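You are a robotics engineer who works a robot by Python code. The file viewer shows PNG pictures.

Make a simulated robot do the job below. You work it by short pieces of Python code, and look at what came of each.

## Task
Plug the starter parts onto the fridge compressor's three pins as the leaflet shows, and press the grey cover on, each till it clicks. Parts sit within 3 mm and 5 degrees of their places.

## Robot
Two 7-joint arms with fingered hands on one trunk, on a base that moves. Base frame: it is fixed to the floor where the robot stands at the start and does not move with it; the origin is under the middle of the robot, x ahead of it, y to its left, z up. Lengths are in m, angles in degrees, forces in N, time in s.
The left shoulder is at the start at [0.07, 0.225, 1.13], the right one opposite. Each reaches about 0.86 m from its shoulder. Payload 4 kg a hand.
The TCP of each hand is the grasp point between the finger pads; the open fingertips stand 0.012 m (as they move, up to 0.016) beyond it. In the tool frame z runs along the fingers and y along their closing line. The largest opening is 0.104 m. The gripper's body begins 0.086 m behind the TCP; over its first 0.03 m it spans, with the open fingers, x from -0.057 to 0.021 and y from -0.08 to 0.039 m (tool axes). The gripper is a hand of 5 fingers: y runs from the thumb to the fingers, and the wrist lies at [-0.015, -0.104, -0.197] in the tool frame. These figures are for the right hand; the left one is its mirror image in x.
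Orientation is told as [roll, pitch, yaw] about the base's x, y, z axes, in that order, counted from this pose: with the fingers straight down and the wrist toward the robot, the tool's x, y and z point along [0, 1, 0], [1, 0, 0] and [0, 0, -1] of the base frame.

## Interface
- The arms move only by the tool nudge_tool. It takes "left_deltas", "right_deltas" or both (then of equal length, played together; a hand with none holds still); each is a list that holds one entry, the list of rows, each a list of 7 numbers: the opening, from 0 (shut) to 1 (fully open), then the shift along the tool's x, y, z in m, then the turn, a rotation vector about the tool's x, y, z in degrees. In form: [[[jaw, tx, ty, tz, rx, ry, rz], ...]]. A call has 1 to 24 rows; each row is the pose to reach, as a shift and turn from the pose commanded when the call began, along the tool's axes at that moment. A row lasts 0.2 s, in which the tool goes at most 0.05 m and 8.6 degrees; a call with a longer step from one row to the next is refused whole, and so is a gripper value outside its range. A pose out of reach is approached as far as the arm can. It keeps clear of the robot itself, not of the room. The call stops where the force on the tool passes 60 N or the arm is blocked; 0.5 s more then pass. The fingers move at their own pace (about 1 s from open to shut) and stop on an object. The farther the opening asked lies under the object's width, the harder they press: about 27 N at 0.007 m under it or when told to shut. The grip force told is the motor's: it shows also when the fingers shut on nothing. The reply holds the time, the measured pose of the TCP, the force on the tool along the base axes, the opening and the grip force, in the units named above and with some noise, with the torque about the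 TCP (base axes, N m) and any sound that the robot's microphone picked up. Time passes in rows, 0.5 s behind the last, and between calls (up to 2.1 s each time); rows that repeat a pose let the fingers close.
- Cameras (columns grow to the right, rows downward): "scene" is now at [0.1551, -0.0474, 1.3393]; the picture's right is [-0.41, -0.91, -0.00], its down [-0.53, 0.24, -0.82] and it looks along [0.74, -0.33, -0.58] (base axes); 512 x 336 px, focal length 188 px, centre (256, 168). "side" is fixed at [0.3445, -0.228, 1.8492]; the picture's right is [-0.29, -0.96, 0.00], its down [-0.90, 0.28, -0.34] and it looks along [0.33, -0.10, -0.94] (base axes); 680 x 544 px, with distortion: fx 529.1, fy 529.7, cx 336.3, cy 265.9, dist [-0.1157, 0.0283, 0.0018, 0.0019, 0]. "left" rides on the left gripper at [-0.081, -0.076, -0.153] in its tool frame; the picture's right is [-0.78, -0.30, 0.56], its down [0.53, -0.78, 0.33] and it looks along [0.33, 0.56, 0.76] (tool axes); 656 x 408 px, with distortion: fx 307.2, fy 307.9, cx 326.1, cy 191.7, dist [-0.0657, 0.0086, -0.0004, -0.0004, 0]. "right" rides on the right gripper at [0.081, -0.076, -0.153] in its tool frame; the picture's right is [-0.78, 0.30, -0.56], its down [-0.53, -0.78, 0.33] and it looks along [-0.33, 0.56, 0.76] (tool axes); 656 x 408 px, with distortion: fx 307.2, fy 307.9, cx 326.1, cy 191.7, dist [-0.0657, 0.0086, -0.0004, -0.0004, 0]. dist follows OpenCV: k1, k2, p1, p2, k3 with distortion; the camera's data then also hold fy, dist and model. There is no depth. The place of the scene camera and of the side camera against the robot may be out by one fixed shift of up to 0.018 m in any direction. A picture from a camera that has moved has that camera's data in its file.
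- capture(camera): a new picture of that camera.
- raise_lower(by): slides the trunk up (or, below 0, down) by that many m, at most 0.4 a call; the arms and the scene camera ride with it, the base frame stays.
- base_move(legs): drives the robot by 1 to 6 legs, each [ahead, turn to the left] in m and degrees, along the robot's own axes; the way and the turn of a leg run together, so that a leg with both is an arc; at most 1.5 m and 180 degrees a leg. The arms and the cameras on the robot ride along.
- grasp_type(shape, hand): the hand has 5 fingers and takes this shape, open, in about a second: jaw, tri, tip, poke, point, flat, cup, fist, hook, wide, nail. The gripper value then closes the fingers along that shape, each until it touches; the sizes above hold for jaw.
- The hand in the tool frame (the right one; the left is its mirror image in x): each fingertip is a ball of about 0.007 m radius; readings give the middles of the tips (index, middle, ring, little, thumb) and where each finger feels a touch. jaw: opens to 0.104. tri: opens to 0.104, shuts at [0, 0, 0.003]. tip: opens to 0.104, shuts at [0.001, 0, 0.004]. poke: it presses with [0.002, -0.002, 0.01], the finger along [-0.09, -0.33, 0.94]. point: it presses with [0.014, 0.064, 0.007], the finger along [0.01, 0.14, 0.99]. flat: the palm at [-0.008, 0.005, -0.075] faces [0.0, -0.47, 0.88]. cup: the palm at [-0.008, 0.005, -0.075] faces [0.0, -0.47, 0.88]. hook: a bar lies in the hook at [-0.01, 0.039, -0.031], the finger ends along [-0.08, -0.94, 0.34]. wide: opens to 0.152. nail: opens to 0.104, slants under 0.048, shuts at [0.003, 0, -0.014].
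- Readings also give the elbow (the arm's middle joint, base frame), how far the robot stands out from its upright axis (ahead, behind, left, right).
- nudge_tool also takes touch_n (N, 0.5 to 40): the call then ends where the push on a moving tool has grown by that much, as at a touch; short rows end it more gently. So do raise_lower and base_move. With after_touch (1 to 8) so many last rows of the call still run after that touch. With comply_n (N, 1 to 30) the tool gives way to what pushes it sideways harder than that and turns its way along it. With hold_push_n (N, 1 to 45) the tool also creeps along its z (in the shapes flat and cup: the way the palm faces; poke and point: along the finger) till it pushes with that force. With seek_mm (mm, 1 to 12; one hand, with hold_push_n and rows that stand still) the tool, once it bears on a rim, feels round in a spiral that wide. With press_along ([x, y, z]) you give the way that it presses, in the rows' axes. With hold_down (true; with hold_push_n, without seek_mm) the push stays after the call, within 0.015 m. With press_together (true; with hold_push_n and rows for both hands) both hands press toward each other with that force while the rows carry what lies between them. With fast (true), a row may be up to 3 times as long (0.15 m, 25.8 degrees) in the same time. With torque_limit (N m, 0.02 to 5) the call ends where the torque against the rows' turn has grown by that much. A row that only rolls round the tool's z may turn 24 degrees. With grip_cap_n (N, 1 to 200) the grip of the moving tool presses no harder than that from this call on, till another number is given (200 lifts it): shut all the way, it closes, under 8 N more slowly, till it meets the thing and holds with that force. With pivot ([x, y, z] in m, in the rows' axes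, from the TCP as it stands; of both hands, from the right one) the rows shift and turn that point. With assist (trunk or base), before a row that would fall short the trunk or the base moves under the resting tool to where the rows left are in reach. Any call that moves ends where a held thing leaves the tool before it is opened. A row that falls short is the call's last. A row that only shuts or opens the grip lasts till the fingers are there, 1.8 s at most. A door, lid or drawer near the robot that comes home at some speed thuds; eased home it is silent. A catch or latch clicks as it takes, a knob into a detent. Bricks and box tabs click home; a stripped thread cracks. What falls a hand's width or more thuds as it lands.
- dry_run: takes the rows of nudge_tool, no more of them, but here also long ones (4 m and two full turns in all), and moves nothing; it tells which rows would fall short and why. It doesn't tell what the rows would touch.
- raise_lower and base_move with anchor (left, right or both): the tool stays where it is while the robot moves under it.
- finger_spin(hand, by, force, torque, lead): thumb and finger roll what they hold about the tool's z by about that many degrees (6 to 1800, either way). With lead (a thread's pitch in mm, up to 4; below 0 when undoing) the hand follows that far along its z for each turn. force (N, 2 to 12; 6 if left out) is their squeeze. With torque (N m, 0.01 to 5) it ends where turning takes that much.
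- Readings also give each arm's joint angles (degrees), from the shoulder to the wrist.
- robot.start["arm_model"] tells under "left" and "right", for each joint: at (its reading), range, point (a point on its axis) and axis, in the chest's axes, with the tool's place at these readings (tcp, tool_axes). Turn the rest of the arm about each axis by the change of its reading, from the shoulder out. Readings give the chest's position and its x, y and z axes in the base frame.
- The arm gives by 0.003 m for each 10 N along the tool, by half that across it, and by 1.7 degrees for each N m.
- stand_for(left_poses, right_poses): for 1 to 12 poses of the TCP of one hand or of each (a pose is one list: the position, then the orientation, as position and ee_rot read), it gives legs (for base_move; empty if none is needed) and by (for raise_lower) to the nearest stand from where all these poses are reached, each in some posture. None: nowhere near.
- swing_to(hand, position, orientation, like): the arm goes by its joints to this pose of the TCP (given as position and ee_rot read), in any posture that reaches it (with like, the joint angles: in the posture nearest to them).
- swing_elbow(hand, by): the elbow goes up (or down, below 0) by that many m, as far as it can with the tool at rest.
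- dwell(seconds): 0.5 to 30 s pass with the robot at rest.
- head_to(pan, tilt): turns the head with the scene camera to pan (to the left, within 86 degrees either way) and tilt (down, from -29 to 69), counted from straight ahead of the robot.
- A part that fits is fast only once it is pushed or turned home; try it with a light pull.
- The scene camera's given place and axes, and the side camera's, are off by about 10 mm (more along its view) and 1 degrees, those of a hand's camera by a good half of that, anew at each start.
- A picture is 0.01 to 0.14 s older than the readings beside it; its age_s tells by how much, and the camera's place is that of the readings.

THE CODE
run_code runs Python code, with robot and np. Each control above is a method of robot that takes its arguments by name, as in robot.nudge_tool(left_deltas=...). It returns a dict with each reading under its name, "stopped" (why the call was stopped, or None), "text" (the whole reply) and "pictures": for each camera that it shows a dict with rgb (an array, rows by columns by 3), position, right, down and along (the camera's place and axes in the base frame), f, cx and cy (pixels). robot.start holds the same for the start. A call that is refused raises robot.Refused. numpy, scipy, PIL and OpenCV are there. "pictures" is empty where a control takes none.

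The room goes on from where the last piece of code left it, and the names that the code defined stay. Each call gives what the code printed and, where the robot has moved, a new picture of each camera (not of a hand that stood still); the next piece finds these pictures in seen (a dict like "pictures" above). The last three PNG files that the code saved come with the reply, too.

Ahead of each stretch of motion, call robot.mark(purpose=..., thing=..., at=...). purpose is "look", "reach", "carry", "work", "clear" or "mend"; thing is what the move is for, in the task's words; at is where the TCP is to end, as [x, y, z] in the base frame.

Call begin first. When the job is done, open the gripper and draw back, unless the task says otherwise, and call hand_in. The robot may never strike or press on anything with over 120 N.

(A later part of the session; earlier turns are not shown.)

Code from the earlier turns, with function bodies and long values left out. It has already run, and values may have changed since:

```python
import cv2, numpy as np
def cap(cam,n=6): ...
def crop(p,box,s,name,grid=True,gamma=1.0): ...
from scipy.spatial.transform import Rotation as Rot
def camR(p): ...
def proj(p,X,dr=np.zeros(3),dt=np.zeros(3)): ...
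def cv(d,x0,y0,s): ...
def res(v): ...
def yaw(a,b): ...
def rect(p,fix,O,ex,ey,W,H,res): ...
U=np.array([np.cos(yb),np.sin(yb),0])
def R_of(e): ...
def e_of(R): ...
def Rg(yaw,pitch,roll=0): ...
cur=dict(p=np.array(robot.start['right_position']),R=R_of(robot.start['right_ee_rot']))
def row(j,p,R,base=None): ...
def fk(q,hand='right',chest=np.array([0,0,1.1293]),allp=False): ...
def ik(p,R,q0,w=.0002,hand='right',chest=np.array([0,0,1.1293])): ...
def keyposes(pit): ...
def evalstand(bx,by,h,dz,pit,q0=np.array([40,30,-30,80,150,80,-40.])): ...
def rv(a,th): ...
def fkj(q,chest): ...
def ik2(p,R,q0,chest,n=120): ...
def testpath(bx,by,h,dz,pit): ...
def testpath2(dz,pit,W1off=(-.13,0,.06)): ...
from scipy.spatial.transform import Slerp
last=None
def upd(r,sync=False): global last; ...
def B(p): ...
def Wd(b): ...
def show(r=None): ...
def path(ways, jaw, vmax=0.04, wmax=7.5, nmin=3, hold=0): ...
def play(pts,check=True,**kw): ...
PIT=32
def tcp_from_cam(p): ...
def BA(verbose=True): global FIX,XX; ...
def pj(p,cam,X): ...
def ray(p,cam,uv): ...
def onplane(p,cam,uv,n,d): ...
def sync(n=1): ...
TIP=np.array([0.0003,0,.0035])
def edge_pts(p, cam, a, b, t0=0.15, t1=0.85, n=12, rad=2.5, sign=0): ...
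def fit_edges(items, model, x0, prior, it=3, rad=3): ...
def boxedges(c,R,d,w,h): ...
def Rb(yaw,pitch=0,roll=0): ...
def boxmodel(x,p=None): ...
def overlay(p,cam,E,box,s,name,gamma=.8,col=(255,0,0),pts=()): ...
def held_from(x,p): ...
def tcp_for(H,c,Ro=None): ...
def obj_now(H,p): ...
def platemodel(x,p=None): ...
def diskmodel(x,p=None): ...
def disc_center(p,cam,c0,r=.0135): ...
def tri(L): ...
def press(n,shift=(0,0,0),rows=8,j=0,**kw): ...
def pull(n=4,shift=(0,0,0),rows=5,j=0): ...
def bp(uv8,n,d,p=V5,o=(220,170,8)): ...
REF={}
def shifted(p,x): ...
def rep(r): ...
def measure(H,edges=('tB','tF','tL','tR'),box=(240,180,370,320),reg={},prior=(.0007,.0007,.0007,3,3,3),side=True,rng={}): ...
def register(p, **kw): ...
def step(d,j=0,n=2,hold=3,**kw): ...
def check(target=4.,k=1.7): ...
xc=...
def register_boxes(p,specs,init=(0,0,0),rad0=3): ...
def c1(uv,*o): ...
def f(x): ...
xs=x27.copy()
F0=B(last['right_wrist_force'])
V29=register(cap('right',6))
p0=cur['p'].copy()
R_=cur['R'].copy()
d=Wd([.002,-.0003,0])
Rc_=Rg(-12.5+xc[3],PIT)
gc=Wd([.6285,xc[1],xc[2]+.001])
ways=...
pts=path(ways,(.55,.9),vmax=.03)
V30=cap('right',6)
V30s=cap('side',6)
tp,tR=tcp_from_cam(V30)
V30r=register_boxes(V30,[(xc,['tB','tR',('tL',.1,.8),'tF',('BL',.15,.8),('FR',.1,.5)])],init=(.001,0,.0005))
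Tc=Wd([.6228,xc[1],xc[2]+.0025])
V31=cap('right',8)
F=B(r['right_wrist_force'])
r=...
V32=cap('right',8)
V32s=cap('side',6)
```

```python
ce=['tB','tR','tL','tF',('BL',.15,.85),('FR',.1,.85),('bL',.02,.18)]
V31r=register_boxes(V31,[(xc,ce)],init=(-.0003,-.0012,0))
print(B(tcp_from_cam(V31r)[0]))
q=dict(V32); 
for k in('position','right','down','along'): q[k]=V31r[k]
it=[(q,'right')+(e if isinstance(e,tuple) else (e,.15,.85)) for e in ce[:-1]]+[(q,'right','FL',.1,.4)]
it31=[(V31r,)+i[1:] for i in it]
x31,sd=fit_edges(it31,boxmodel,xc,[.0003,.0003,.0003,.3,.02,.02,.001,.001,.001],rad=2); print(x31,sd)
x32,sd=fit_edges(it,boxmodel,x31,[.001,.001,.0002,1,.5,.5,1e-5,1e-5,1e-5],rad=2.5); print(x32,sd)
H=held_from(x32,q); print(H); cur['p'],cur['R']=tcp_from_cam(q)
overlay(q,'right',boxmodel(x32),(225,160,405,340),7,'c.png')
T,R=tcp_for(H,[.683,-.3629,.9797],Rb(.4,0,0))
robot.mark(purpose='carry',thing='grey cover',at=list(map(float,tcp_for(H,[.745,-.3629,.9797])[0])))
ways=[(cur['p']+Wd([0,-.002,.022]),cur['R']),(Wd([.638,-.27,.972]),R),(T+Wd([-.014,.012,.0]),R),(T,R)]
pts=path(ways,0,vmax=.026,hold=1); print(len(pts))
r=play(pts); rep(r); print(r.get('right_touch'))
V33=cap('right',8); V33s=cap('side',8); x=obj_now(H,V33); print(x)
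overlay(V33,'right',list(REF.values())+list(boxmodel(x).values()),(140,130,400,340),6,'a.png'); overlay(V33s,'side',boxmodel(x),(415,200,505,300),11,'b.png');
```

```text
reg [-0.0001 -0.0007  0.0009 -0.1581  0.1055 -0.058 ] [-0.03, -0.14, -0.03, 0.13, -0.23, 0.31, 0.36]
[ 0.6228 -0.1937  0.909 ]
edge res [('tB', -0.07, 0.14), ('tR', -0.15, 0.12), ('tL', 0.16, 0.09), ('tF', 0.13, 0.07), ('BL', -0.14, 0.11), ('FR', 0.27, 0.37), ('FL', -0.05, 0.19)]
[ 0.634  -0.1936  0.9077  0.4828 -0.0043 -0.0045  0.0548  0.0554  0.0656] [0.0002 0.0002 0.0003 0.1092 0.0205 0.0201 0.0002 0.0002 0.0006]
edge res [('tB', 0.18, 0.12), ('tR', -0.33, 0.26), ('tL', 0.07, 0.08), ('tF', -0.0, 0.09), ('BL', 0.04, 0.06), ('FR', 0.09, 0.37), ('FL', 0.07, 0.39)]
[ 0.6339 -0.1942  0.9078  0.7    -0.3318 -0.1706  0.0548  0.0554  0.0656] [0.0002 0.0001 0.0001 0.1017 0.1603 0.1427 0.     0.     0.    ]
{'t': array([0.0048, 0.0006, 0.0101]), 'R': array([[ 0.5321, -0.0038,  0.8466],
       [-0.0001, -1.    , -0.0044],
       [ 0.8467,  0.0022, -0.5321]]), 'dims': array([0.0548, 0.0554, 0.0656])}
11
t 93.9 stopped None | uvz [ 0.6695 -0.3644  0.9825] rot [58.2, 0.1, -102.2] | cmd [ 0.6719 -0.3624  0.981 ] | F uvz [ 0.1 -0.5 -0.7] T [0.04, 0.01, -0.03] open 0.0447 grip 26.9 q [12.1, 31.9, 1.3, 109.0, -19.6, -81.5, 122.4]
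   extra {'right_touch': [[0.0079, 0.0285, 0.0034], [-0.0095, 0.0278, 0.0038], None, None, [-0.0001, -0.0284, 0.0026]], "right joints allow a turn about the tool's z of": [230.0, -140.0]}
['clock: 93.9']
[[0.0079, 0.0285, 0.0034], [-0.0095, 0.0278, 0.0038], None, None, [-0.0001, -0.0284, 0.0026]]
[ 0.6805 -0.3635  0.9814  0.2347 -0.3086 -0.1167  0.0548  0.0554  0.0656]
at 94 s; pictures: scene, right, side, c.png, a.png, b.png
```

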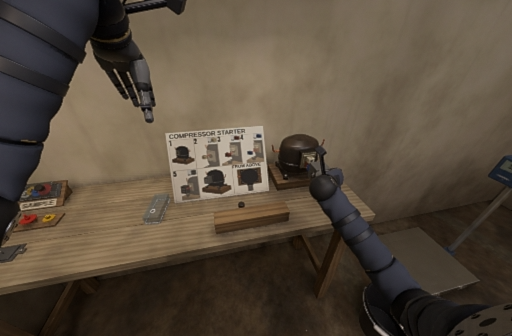

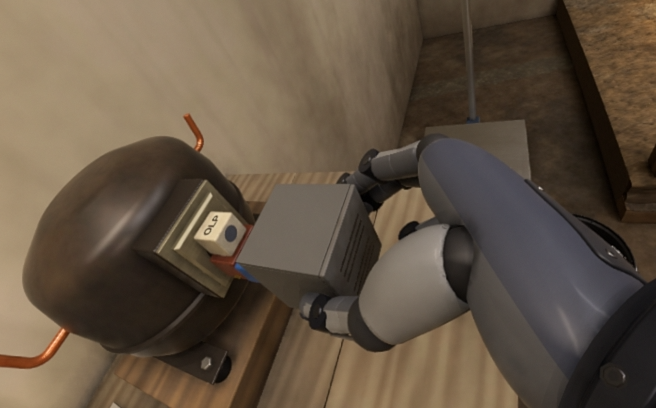

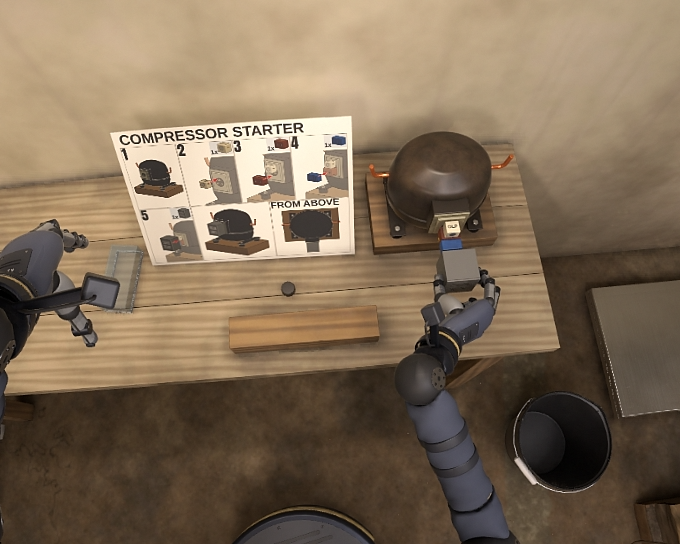

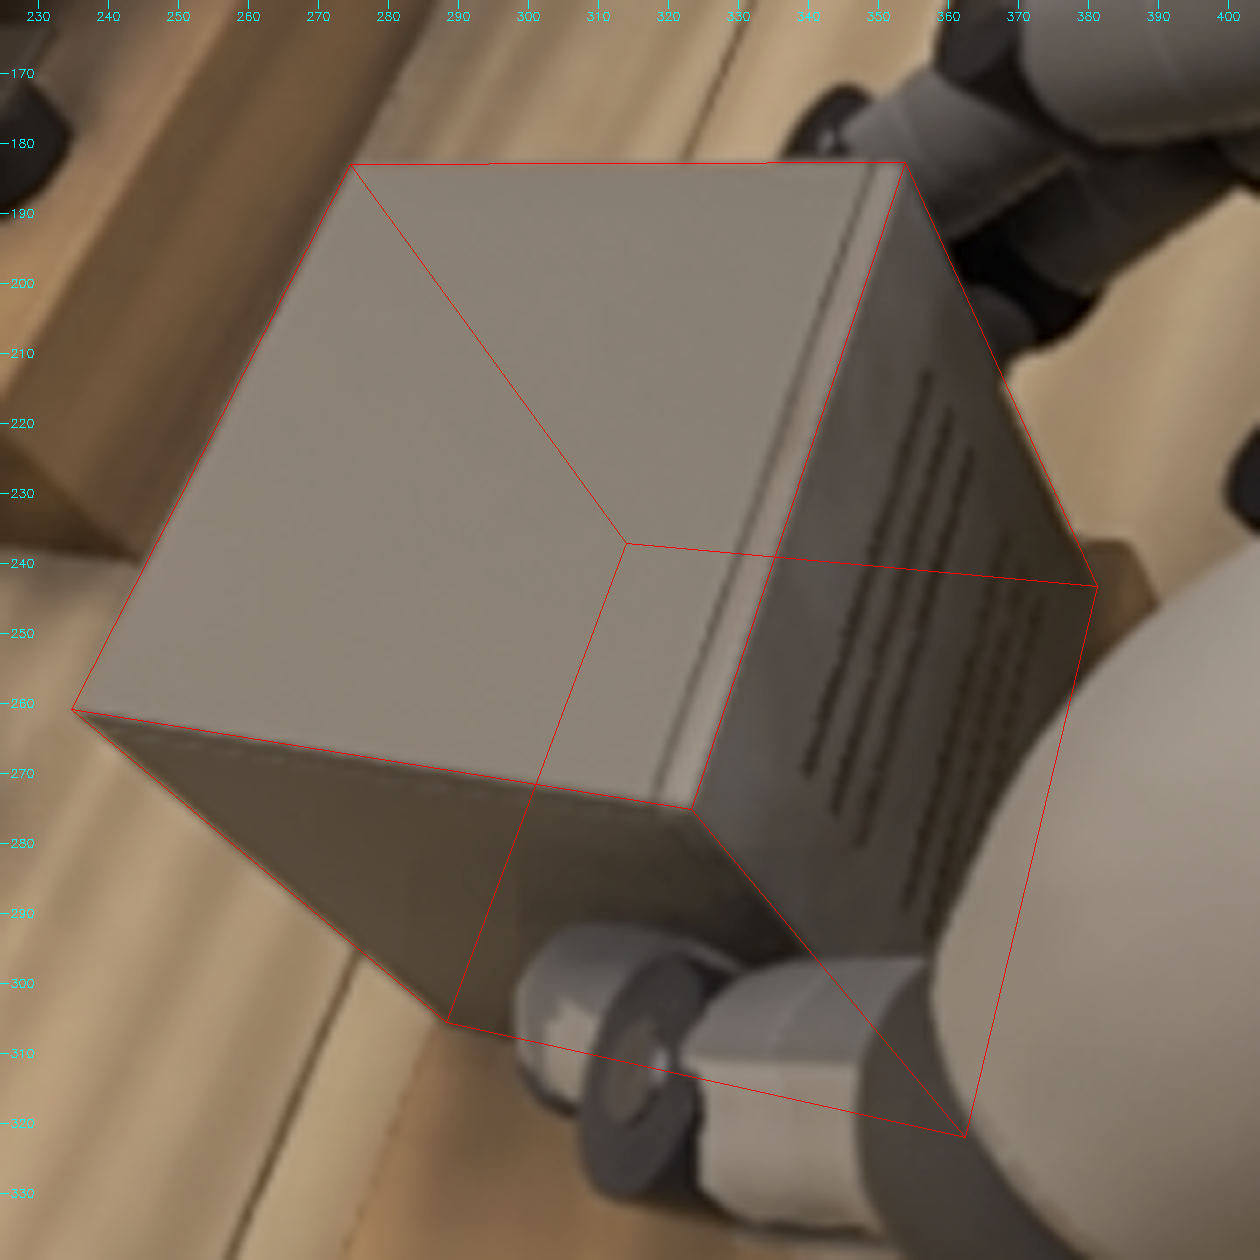

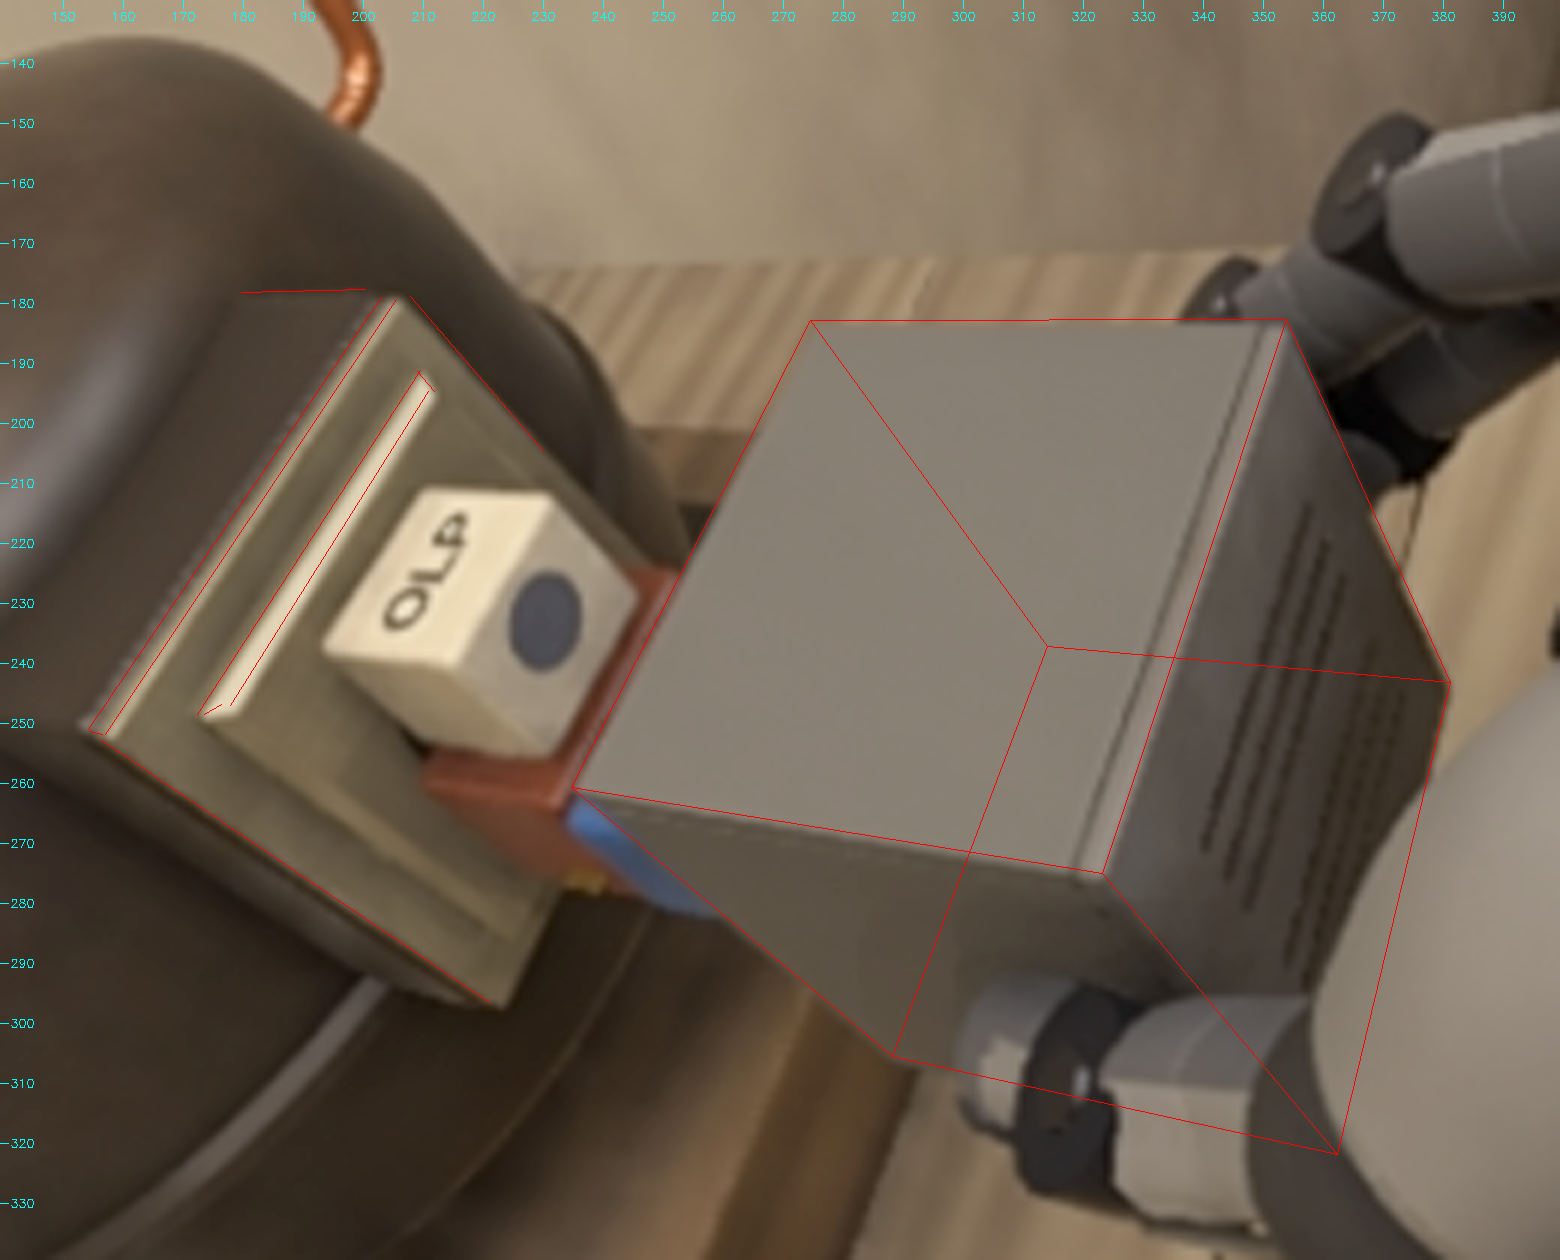

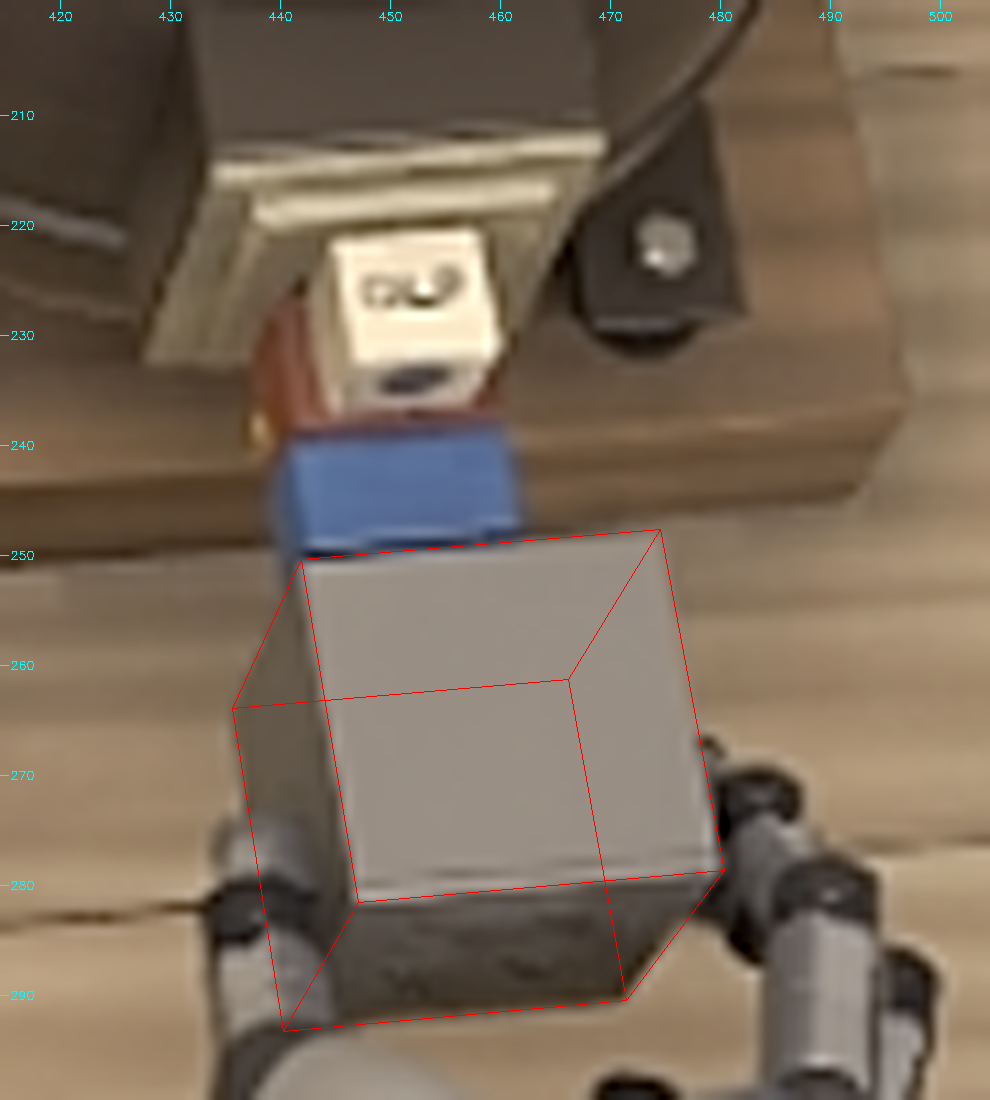

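```python
cedges=('tB','tR','tL','tF','BL','FR'); 
V33,V33s,x33=measure(H,edges=cedges,box=(160,150,330,300),prior=(.0005,.0005,.0005,1,1,1))
H=held_from(x33,V33); cur['p'],cur['R']=tcp_from_cam(V33)
T,R=tcp_for(H,[.7345,-.3629,.9801],Rb(.4,0,0)); p0=cur['p'].copy(); dd=B(T-p0); print(dd)
robot.mark(purpose='work',thing='grey cover over the starter parts',at=list(map(float,T+U*.011)))
sl=Slerp([0,1],Rot.from_matrix([cur['R'],R])); ss=np.linspace(0,1,12)[1:]
r=play([(0,p0+Wd([dd[0]*s_,dd[1]*min(1,s_*4),dd[2]*min(1,s_*4)]),sl(min(1,s_*4)).as_matrix()) for s_ in ss],check=False,touch_n=3.5); rep(r); print(r.get('right_touch'))
V34=cap('right',8); V34s=cap('side',8); x=obj_now(H,V34); print(x)
overlay(V34,'right',list(REF.values())+list(boxmodel(x).values()),(180,140,360,330),7,'a.png'); overlay(V34s,'side',boxmodel(x),(415,195,495,275),14,'b.png');
```

```text
coarse (np.float64(1.0), np.float64(1.0)) [ 0.0005 -0.0003  0.0008]
reg [ 0.0005 -0.0003 -0.      0.1149  0.0288  0.0018] [('ptF', 0.25), ('ptB', 0.07), ('qtF', 0.05), ('qtB', -0.48), ('pend', 0.09), ('qL', 0.16), ('qR', 0.26), ('pFL', -0.02), ('brR', -0.15)]
rigid [ 0.6813 -0.3637  0.9819  0.236  -0.2561 -0.0105]
edge res [('tB', 0.19, 0.41), ('tR', -0.2, 0.09), ('tL', 0.06, 0.12), ('tF', -0.04, 0.18), ('BL', 0.04, 0.2), ('FR', 0.12, 0.16)]
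fit   [ 0.6814 -0.3635  0.9814  0.2277 -0.554   0.0783]
[ 0.0532  0.0006 -0.0012]
t 96.5 stopped None | uvz [ 0.7248 -0.3604  0.9803] rot [57.6, 0.2, -102.2] | cmd [ 0.7234 -0.3626  0.982 ] | F uvz [-0.   0.1 -1. ] T [0.0, 0.02, -0.01] open 0.0447 grip 26.5 q [21.9, 30.4, -2.6, 96.6, -20.4, -77.6, 122.1]
   extra {'right_touch': [[0.0076, 0.0273, 0.0042], [-0.0099, 0.0277, 0.0043], None, None, [0.0002, -0.0273, 0.0025]], "right joints allow a turn about the tool's z of": [210.0, -100.0]}
['clock: 96.5']
[[0.0076, 0.0273, 0.0042], [-0.0099, 0.0277, 0.0043], None, None, [0.0002, -0.0273, 0.0025]]
[ 0.7349 -0.3612  0.9771  0.2613  0.0683  0.2269  0.0548  0.0554  0.0656]
at 97 s; pictures: scene, right, side, a.png, b.png
```

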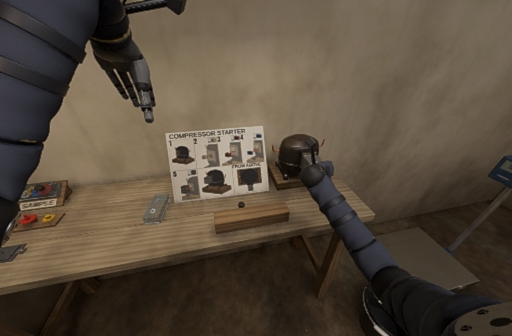

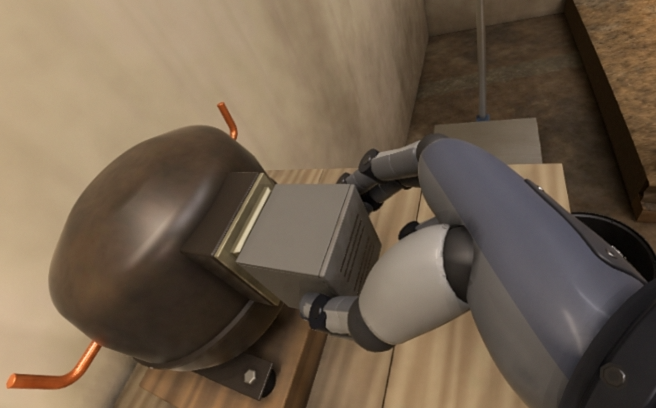

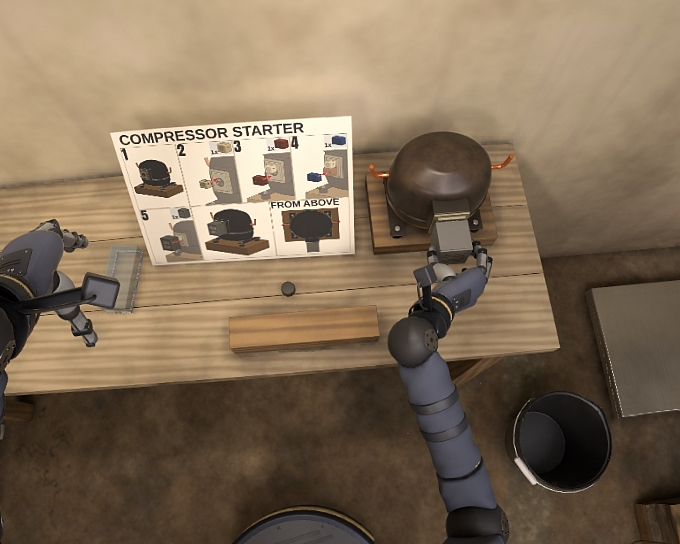

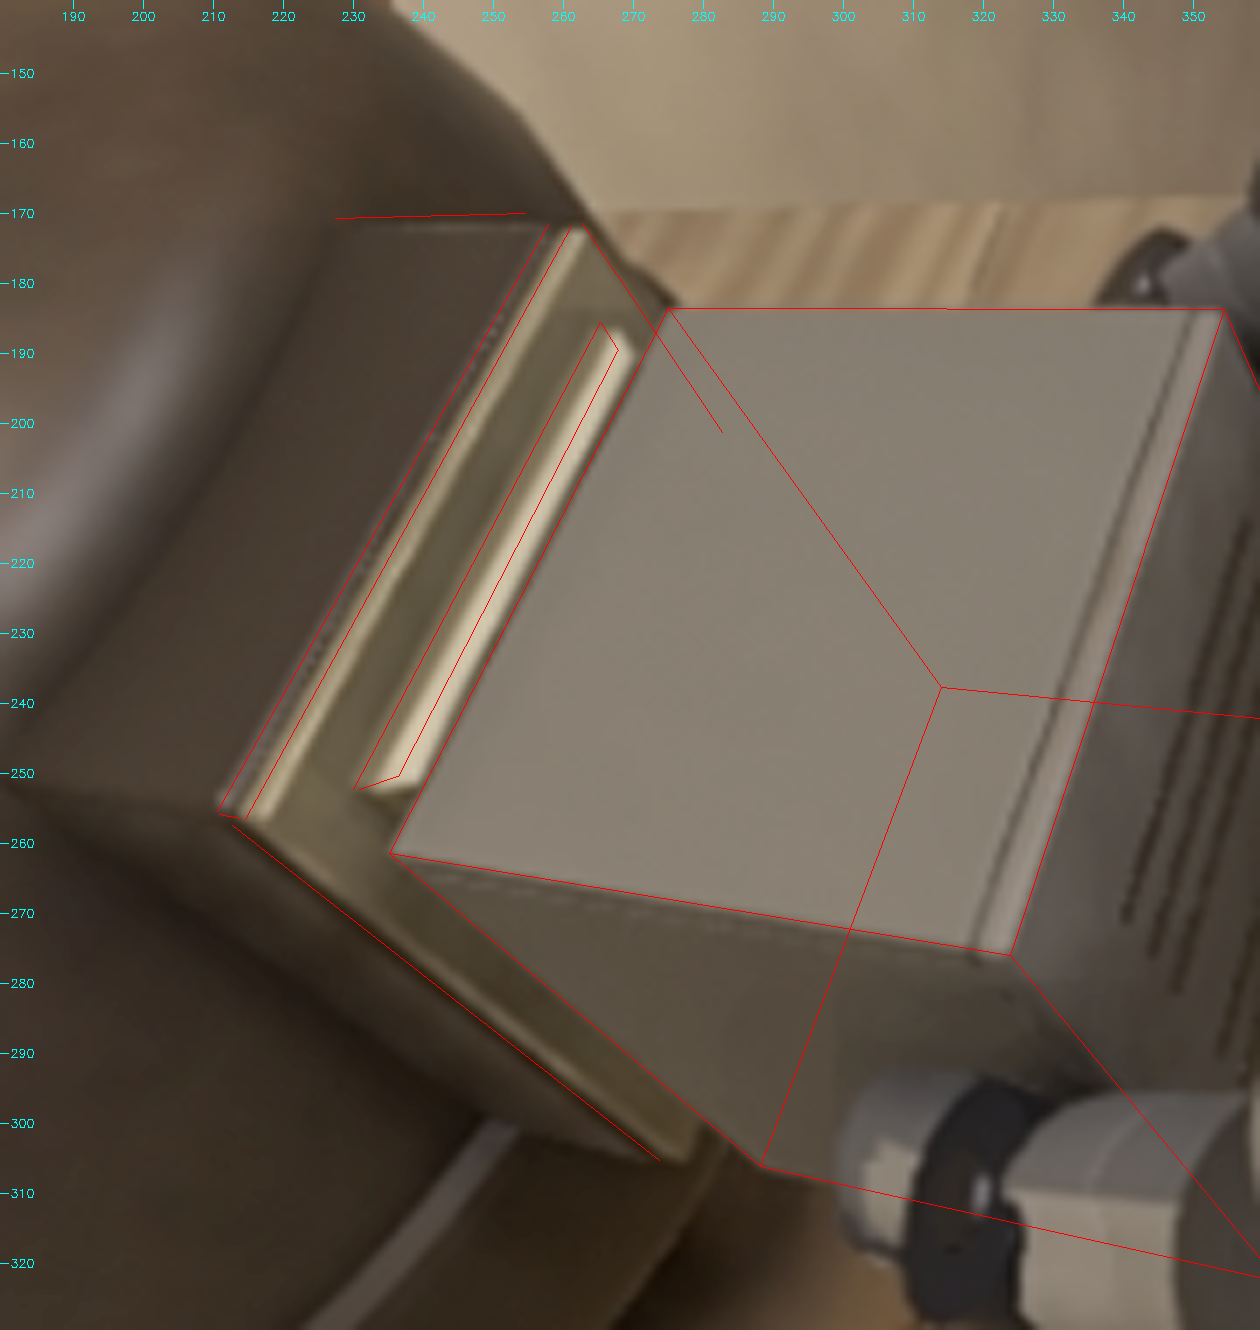

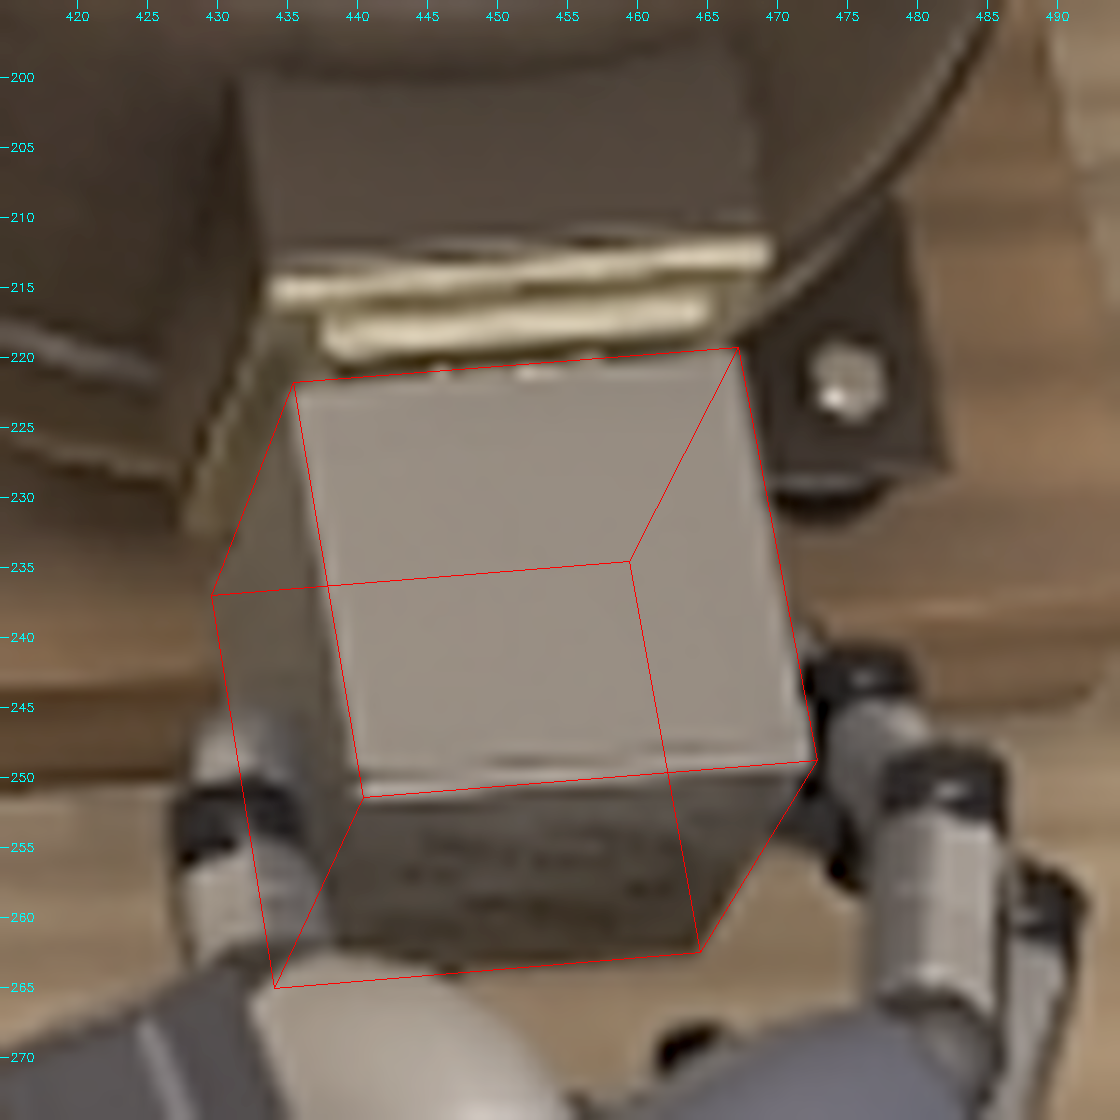

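```python
print(cedges)
q,ps,xx=measure(H,edges=cedges,box=(180,140,360,330),prior=(.0005,.0005,.0005,1,1,1))
print(xx); print(B(tcp_from_cam(q)[0]), B(cur['p']))
```

```text
('tB', 'tR', 'tL', 'tF', 'BL', 'FR')
coarse (np.float64(2.5), np.float64(0.5)) [0.0011 0.0004 0.0009]
reg [-0.0007  0.0002  0.0007 -0.0259  0.0061  0.037 ] [('ptF', 0.06), ('ptB', 0.01), ('qtF', -0.11), ('qtB', -0.02), ('pend', 0.13), ('qL', -0.01), ('qR', -0.12), ('pFL', -0.04), ('brR', 0.04)]
rigid [ 0.7354 -0.3607  0.9787  0.2982  0.0687  0.2003]
edge res [('tB', -0.35, 0.09), ('tR', 0.3, 0.17), ('tL', 0.0, 0.22), ('tF', 0.07, 0.11), ('BL', -0.12, 0.09), ('FR', -0.13, 0.14)]
fit   [ 0.7356 -0.3606  0.9794 -0.0187 -0.5132 -0.0685]
[ 0.7356 -0.3606  0.9794 -0.0187 -0.5132 -0.0685  0.0548  0.0554  0.0656]
[ 0.7243 -0.3604  0.9806] [ 0.7234 -0.3626  0.982 ]
at 97 s; pictures: a.png, b.png
```

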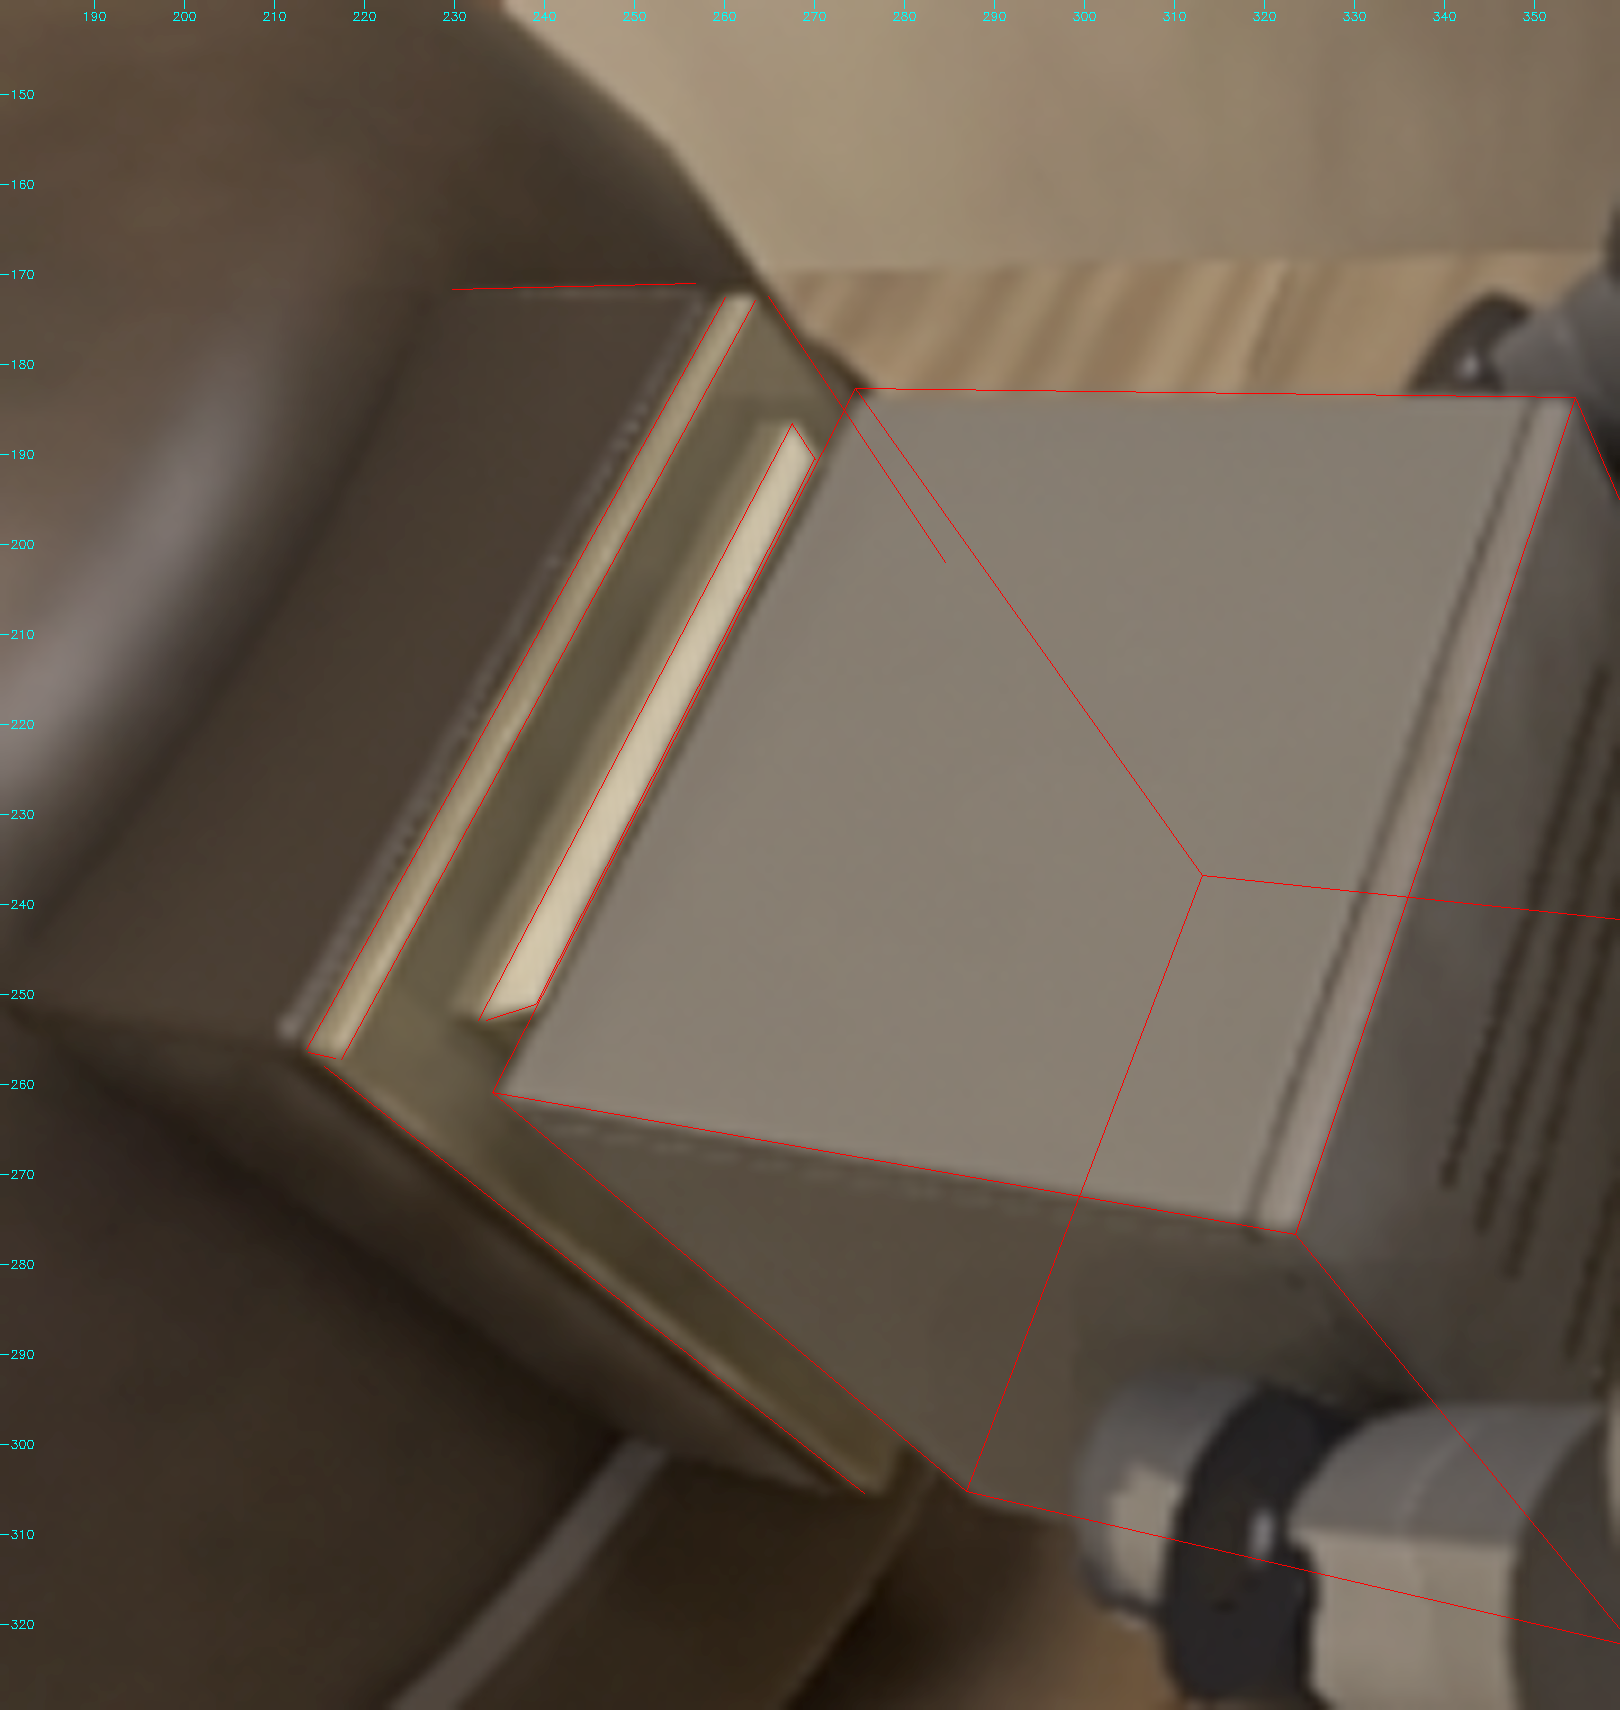

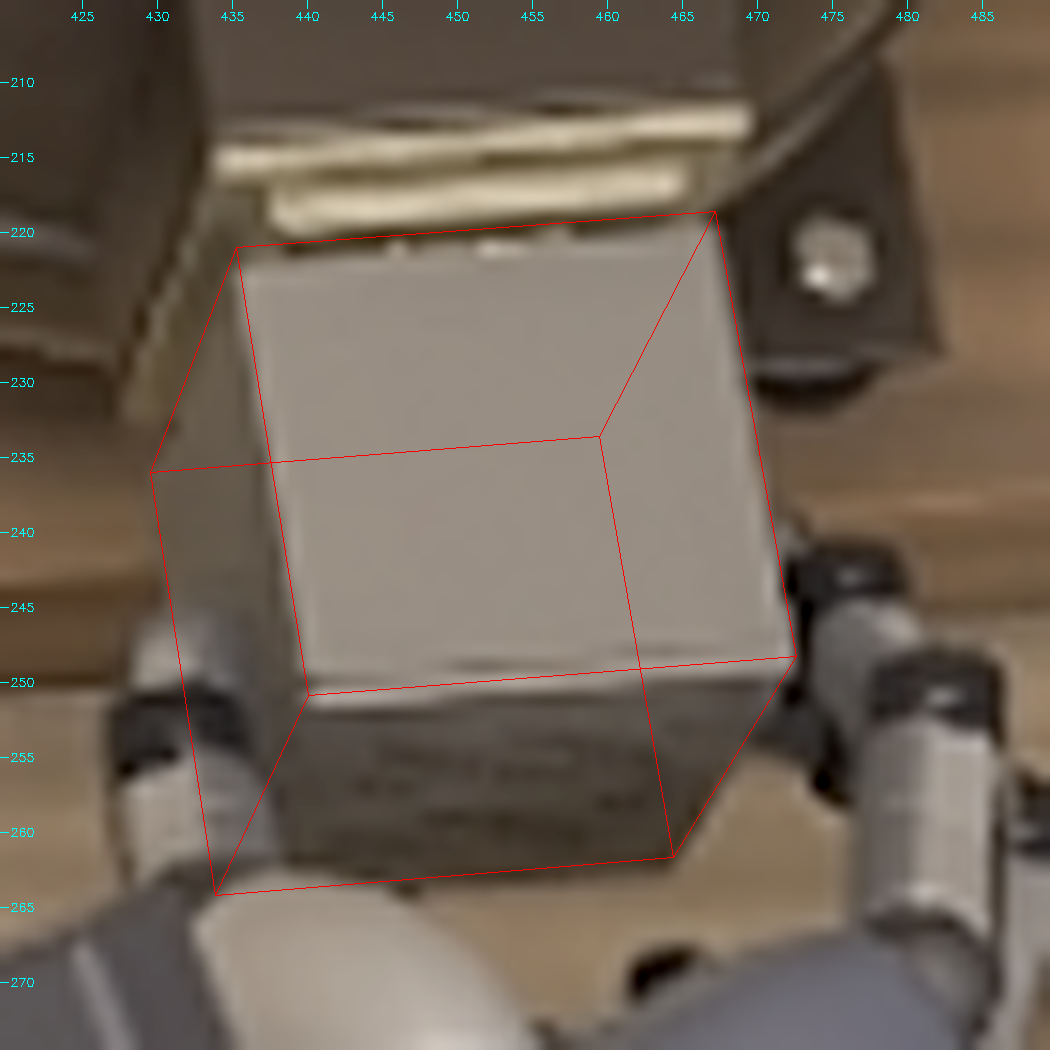

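```python
H=held_from(xx,q); cur['p'],cur['R']=tcp_from_cam(q)
print(obj_now(H,q))
Ro=Rb(0.3,0,0)
cs=[(0.7361,-0.3618,0.9797),(0.7366,-0.3629,0.980),(0.7376,-0.3629,0.980)]+[(u,-0.3629,0.980) for u in np.arange(0.7391,0.7485,0.0015)]
pts=[(0,)+tuple(tcp_for(H,np.array(c),Ro)) for c in cs]
print([B(p[1]).round(4) for p in pts]); print(B(cur['p']))
robot.mark(purpose='carry',thing='grey cover',at=list(map(float,tcp_for(H,np.array((0.745,-0.3629,0.980)),Ro)[0])))
r=play(pts,check=False,touch_n=5)
print(r['stopped'],r.get('heard'),B(r['right_wrist_force']))
q,ps,xx=measure(H,edges=cedges,box=(180,140,360,330),prior=(.0005,.0005,.0005,1,1,1))
```

```text
[ 0.7356 -0.3606  0.9794 -0.0187 -0.5132 -0.0685  0.0548  0.0554  0.0656]
[array([ 0.7249, -0.3616,  0.981 ]), array([ 0.7254, -0.3627,  0.9813]), array([ 0.7264, -0.3627,  0.9813]), array([ 0.7279, -0.3627,  0.9813]), array([ 0.7294, -0.3627,  0.9813]), array([ 0.7309, -0.3627,  0.9813]), array([ 0.7324, -0.3627,  0.9813]), array([ 0.7339, -0.3627,  0.9813]), array([ 0.7354, -0.3627,  0.9813]), array([ 0.7369, -0.3627,  0.9813])]
[ 0.7243 -0.3604  0.9806]
t 99.1 stopped stopped in row 10 (right hand): the force on the tool changed by as much as was asked; the commanded pose now lies on the row's line, as far along as the tool got | uvz [ 0.7331 -0.3641  0.9825] rot [56.9, 0.3, -101.8] | cmd [ 0.7331 -0.3641  0.9825] | F uvz [0.4 0.8 1. ] T [-0.04, 0.03, -0.1] open 0.0439 grip 27.0 q [23.7, 30.5, -2.6, 94.3, -19.4, -76.9, 120.8]
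   extra {'right_touch': [[0.0106, 0.0284, 0.0038], [-0.0096, 0.0282, 0.0038], None, None, [-0.0007, -0.0285, 0.0029]], "right joints allow a turn about the tool's z of": [210.0, -100.0], 'heard': 'snap', 'stopped in row 10 (right hand)': "the force on the tool changed by as much as was asked; the commanded pose now lies on the row's line, as far along as the tool got"}
stopped in row 10 (right hand): the force on the tool changed by as much as was asked; the commanded pose now lies on the row's line, as far along as the tool got snap [0.4343 0.8133 1.    ]
coarse (np.float64(3.0), np.float64(-1.5)) [0.0013 0.0014 0.0003]
reg [-0.0011  0.0002  0.0011  0.0437  0.0983 -0.0239] [('ptF', 0.27), ('ptB', 0.24), ('qtF', -0.18), ('qtB', -0.52), ('pend', 0.15), ('qL', -0.42), ('qR', 0.69), ('pFL', 0.03), ('brR', -0.12)]
rigid [ 0.7437 -0.3631  0.9814  0.269   0.2875 -0.0653]
edge res [('tB', -1.06, 0.22), ('tR', 0.78, 0.27), ('tL', -0.09, 0.48), ('tF', 0.12, 0.06), ('BL', -0.17, 0.14), ('FR', -0.32, 0.33)]
fit   [ 0.7437 -0.3624  0.9828 -0.0884 -1.5455 -1.56  ]
at 99 s; pictures: scene, right, side, a.png, b.png
```

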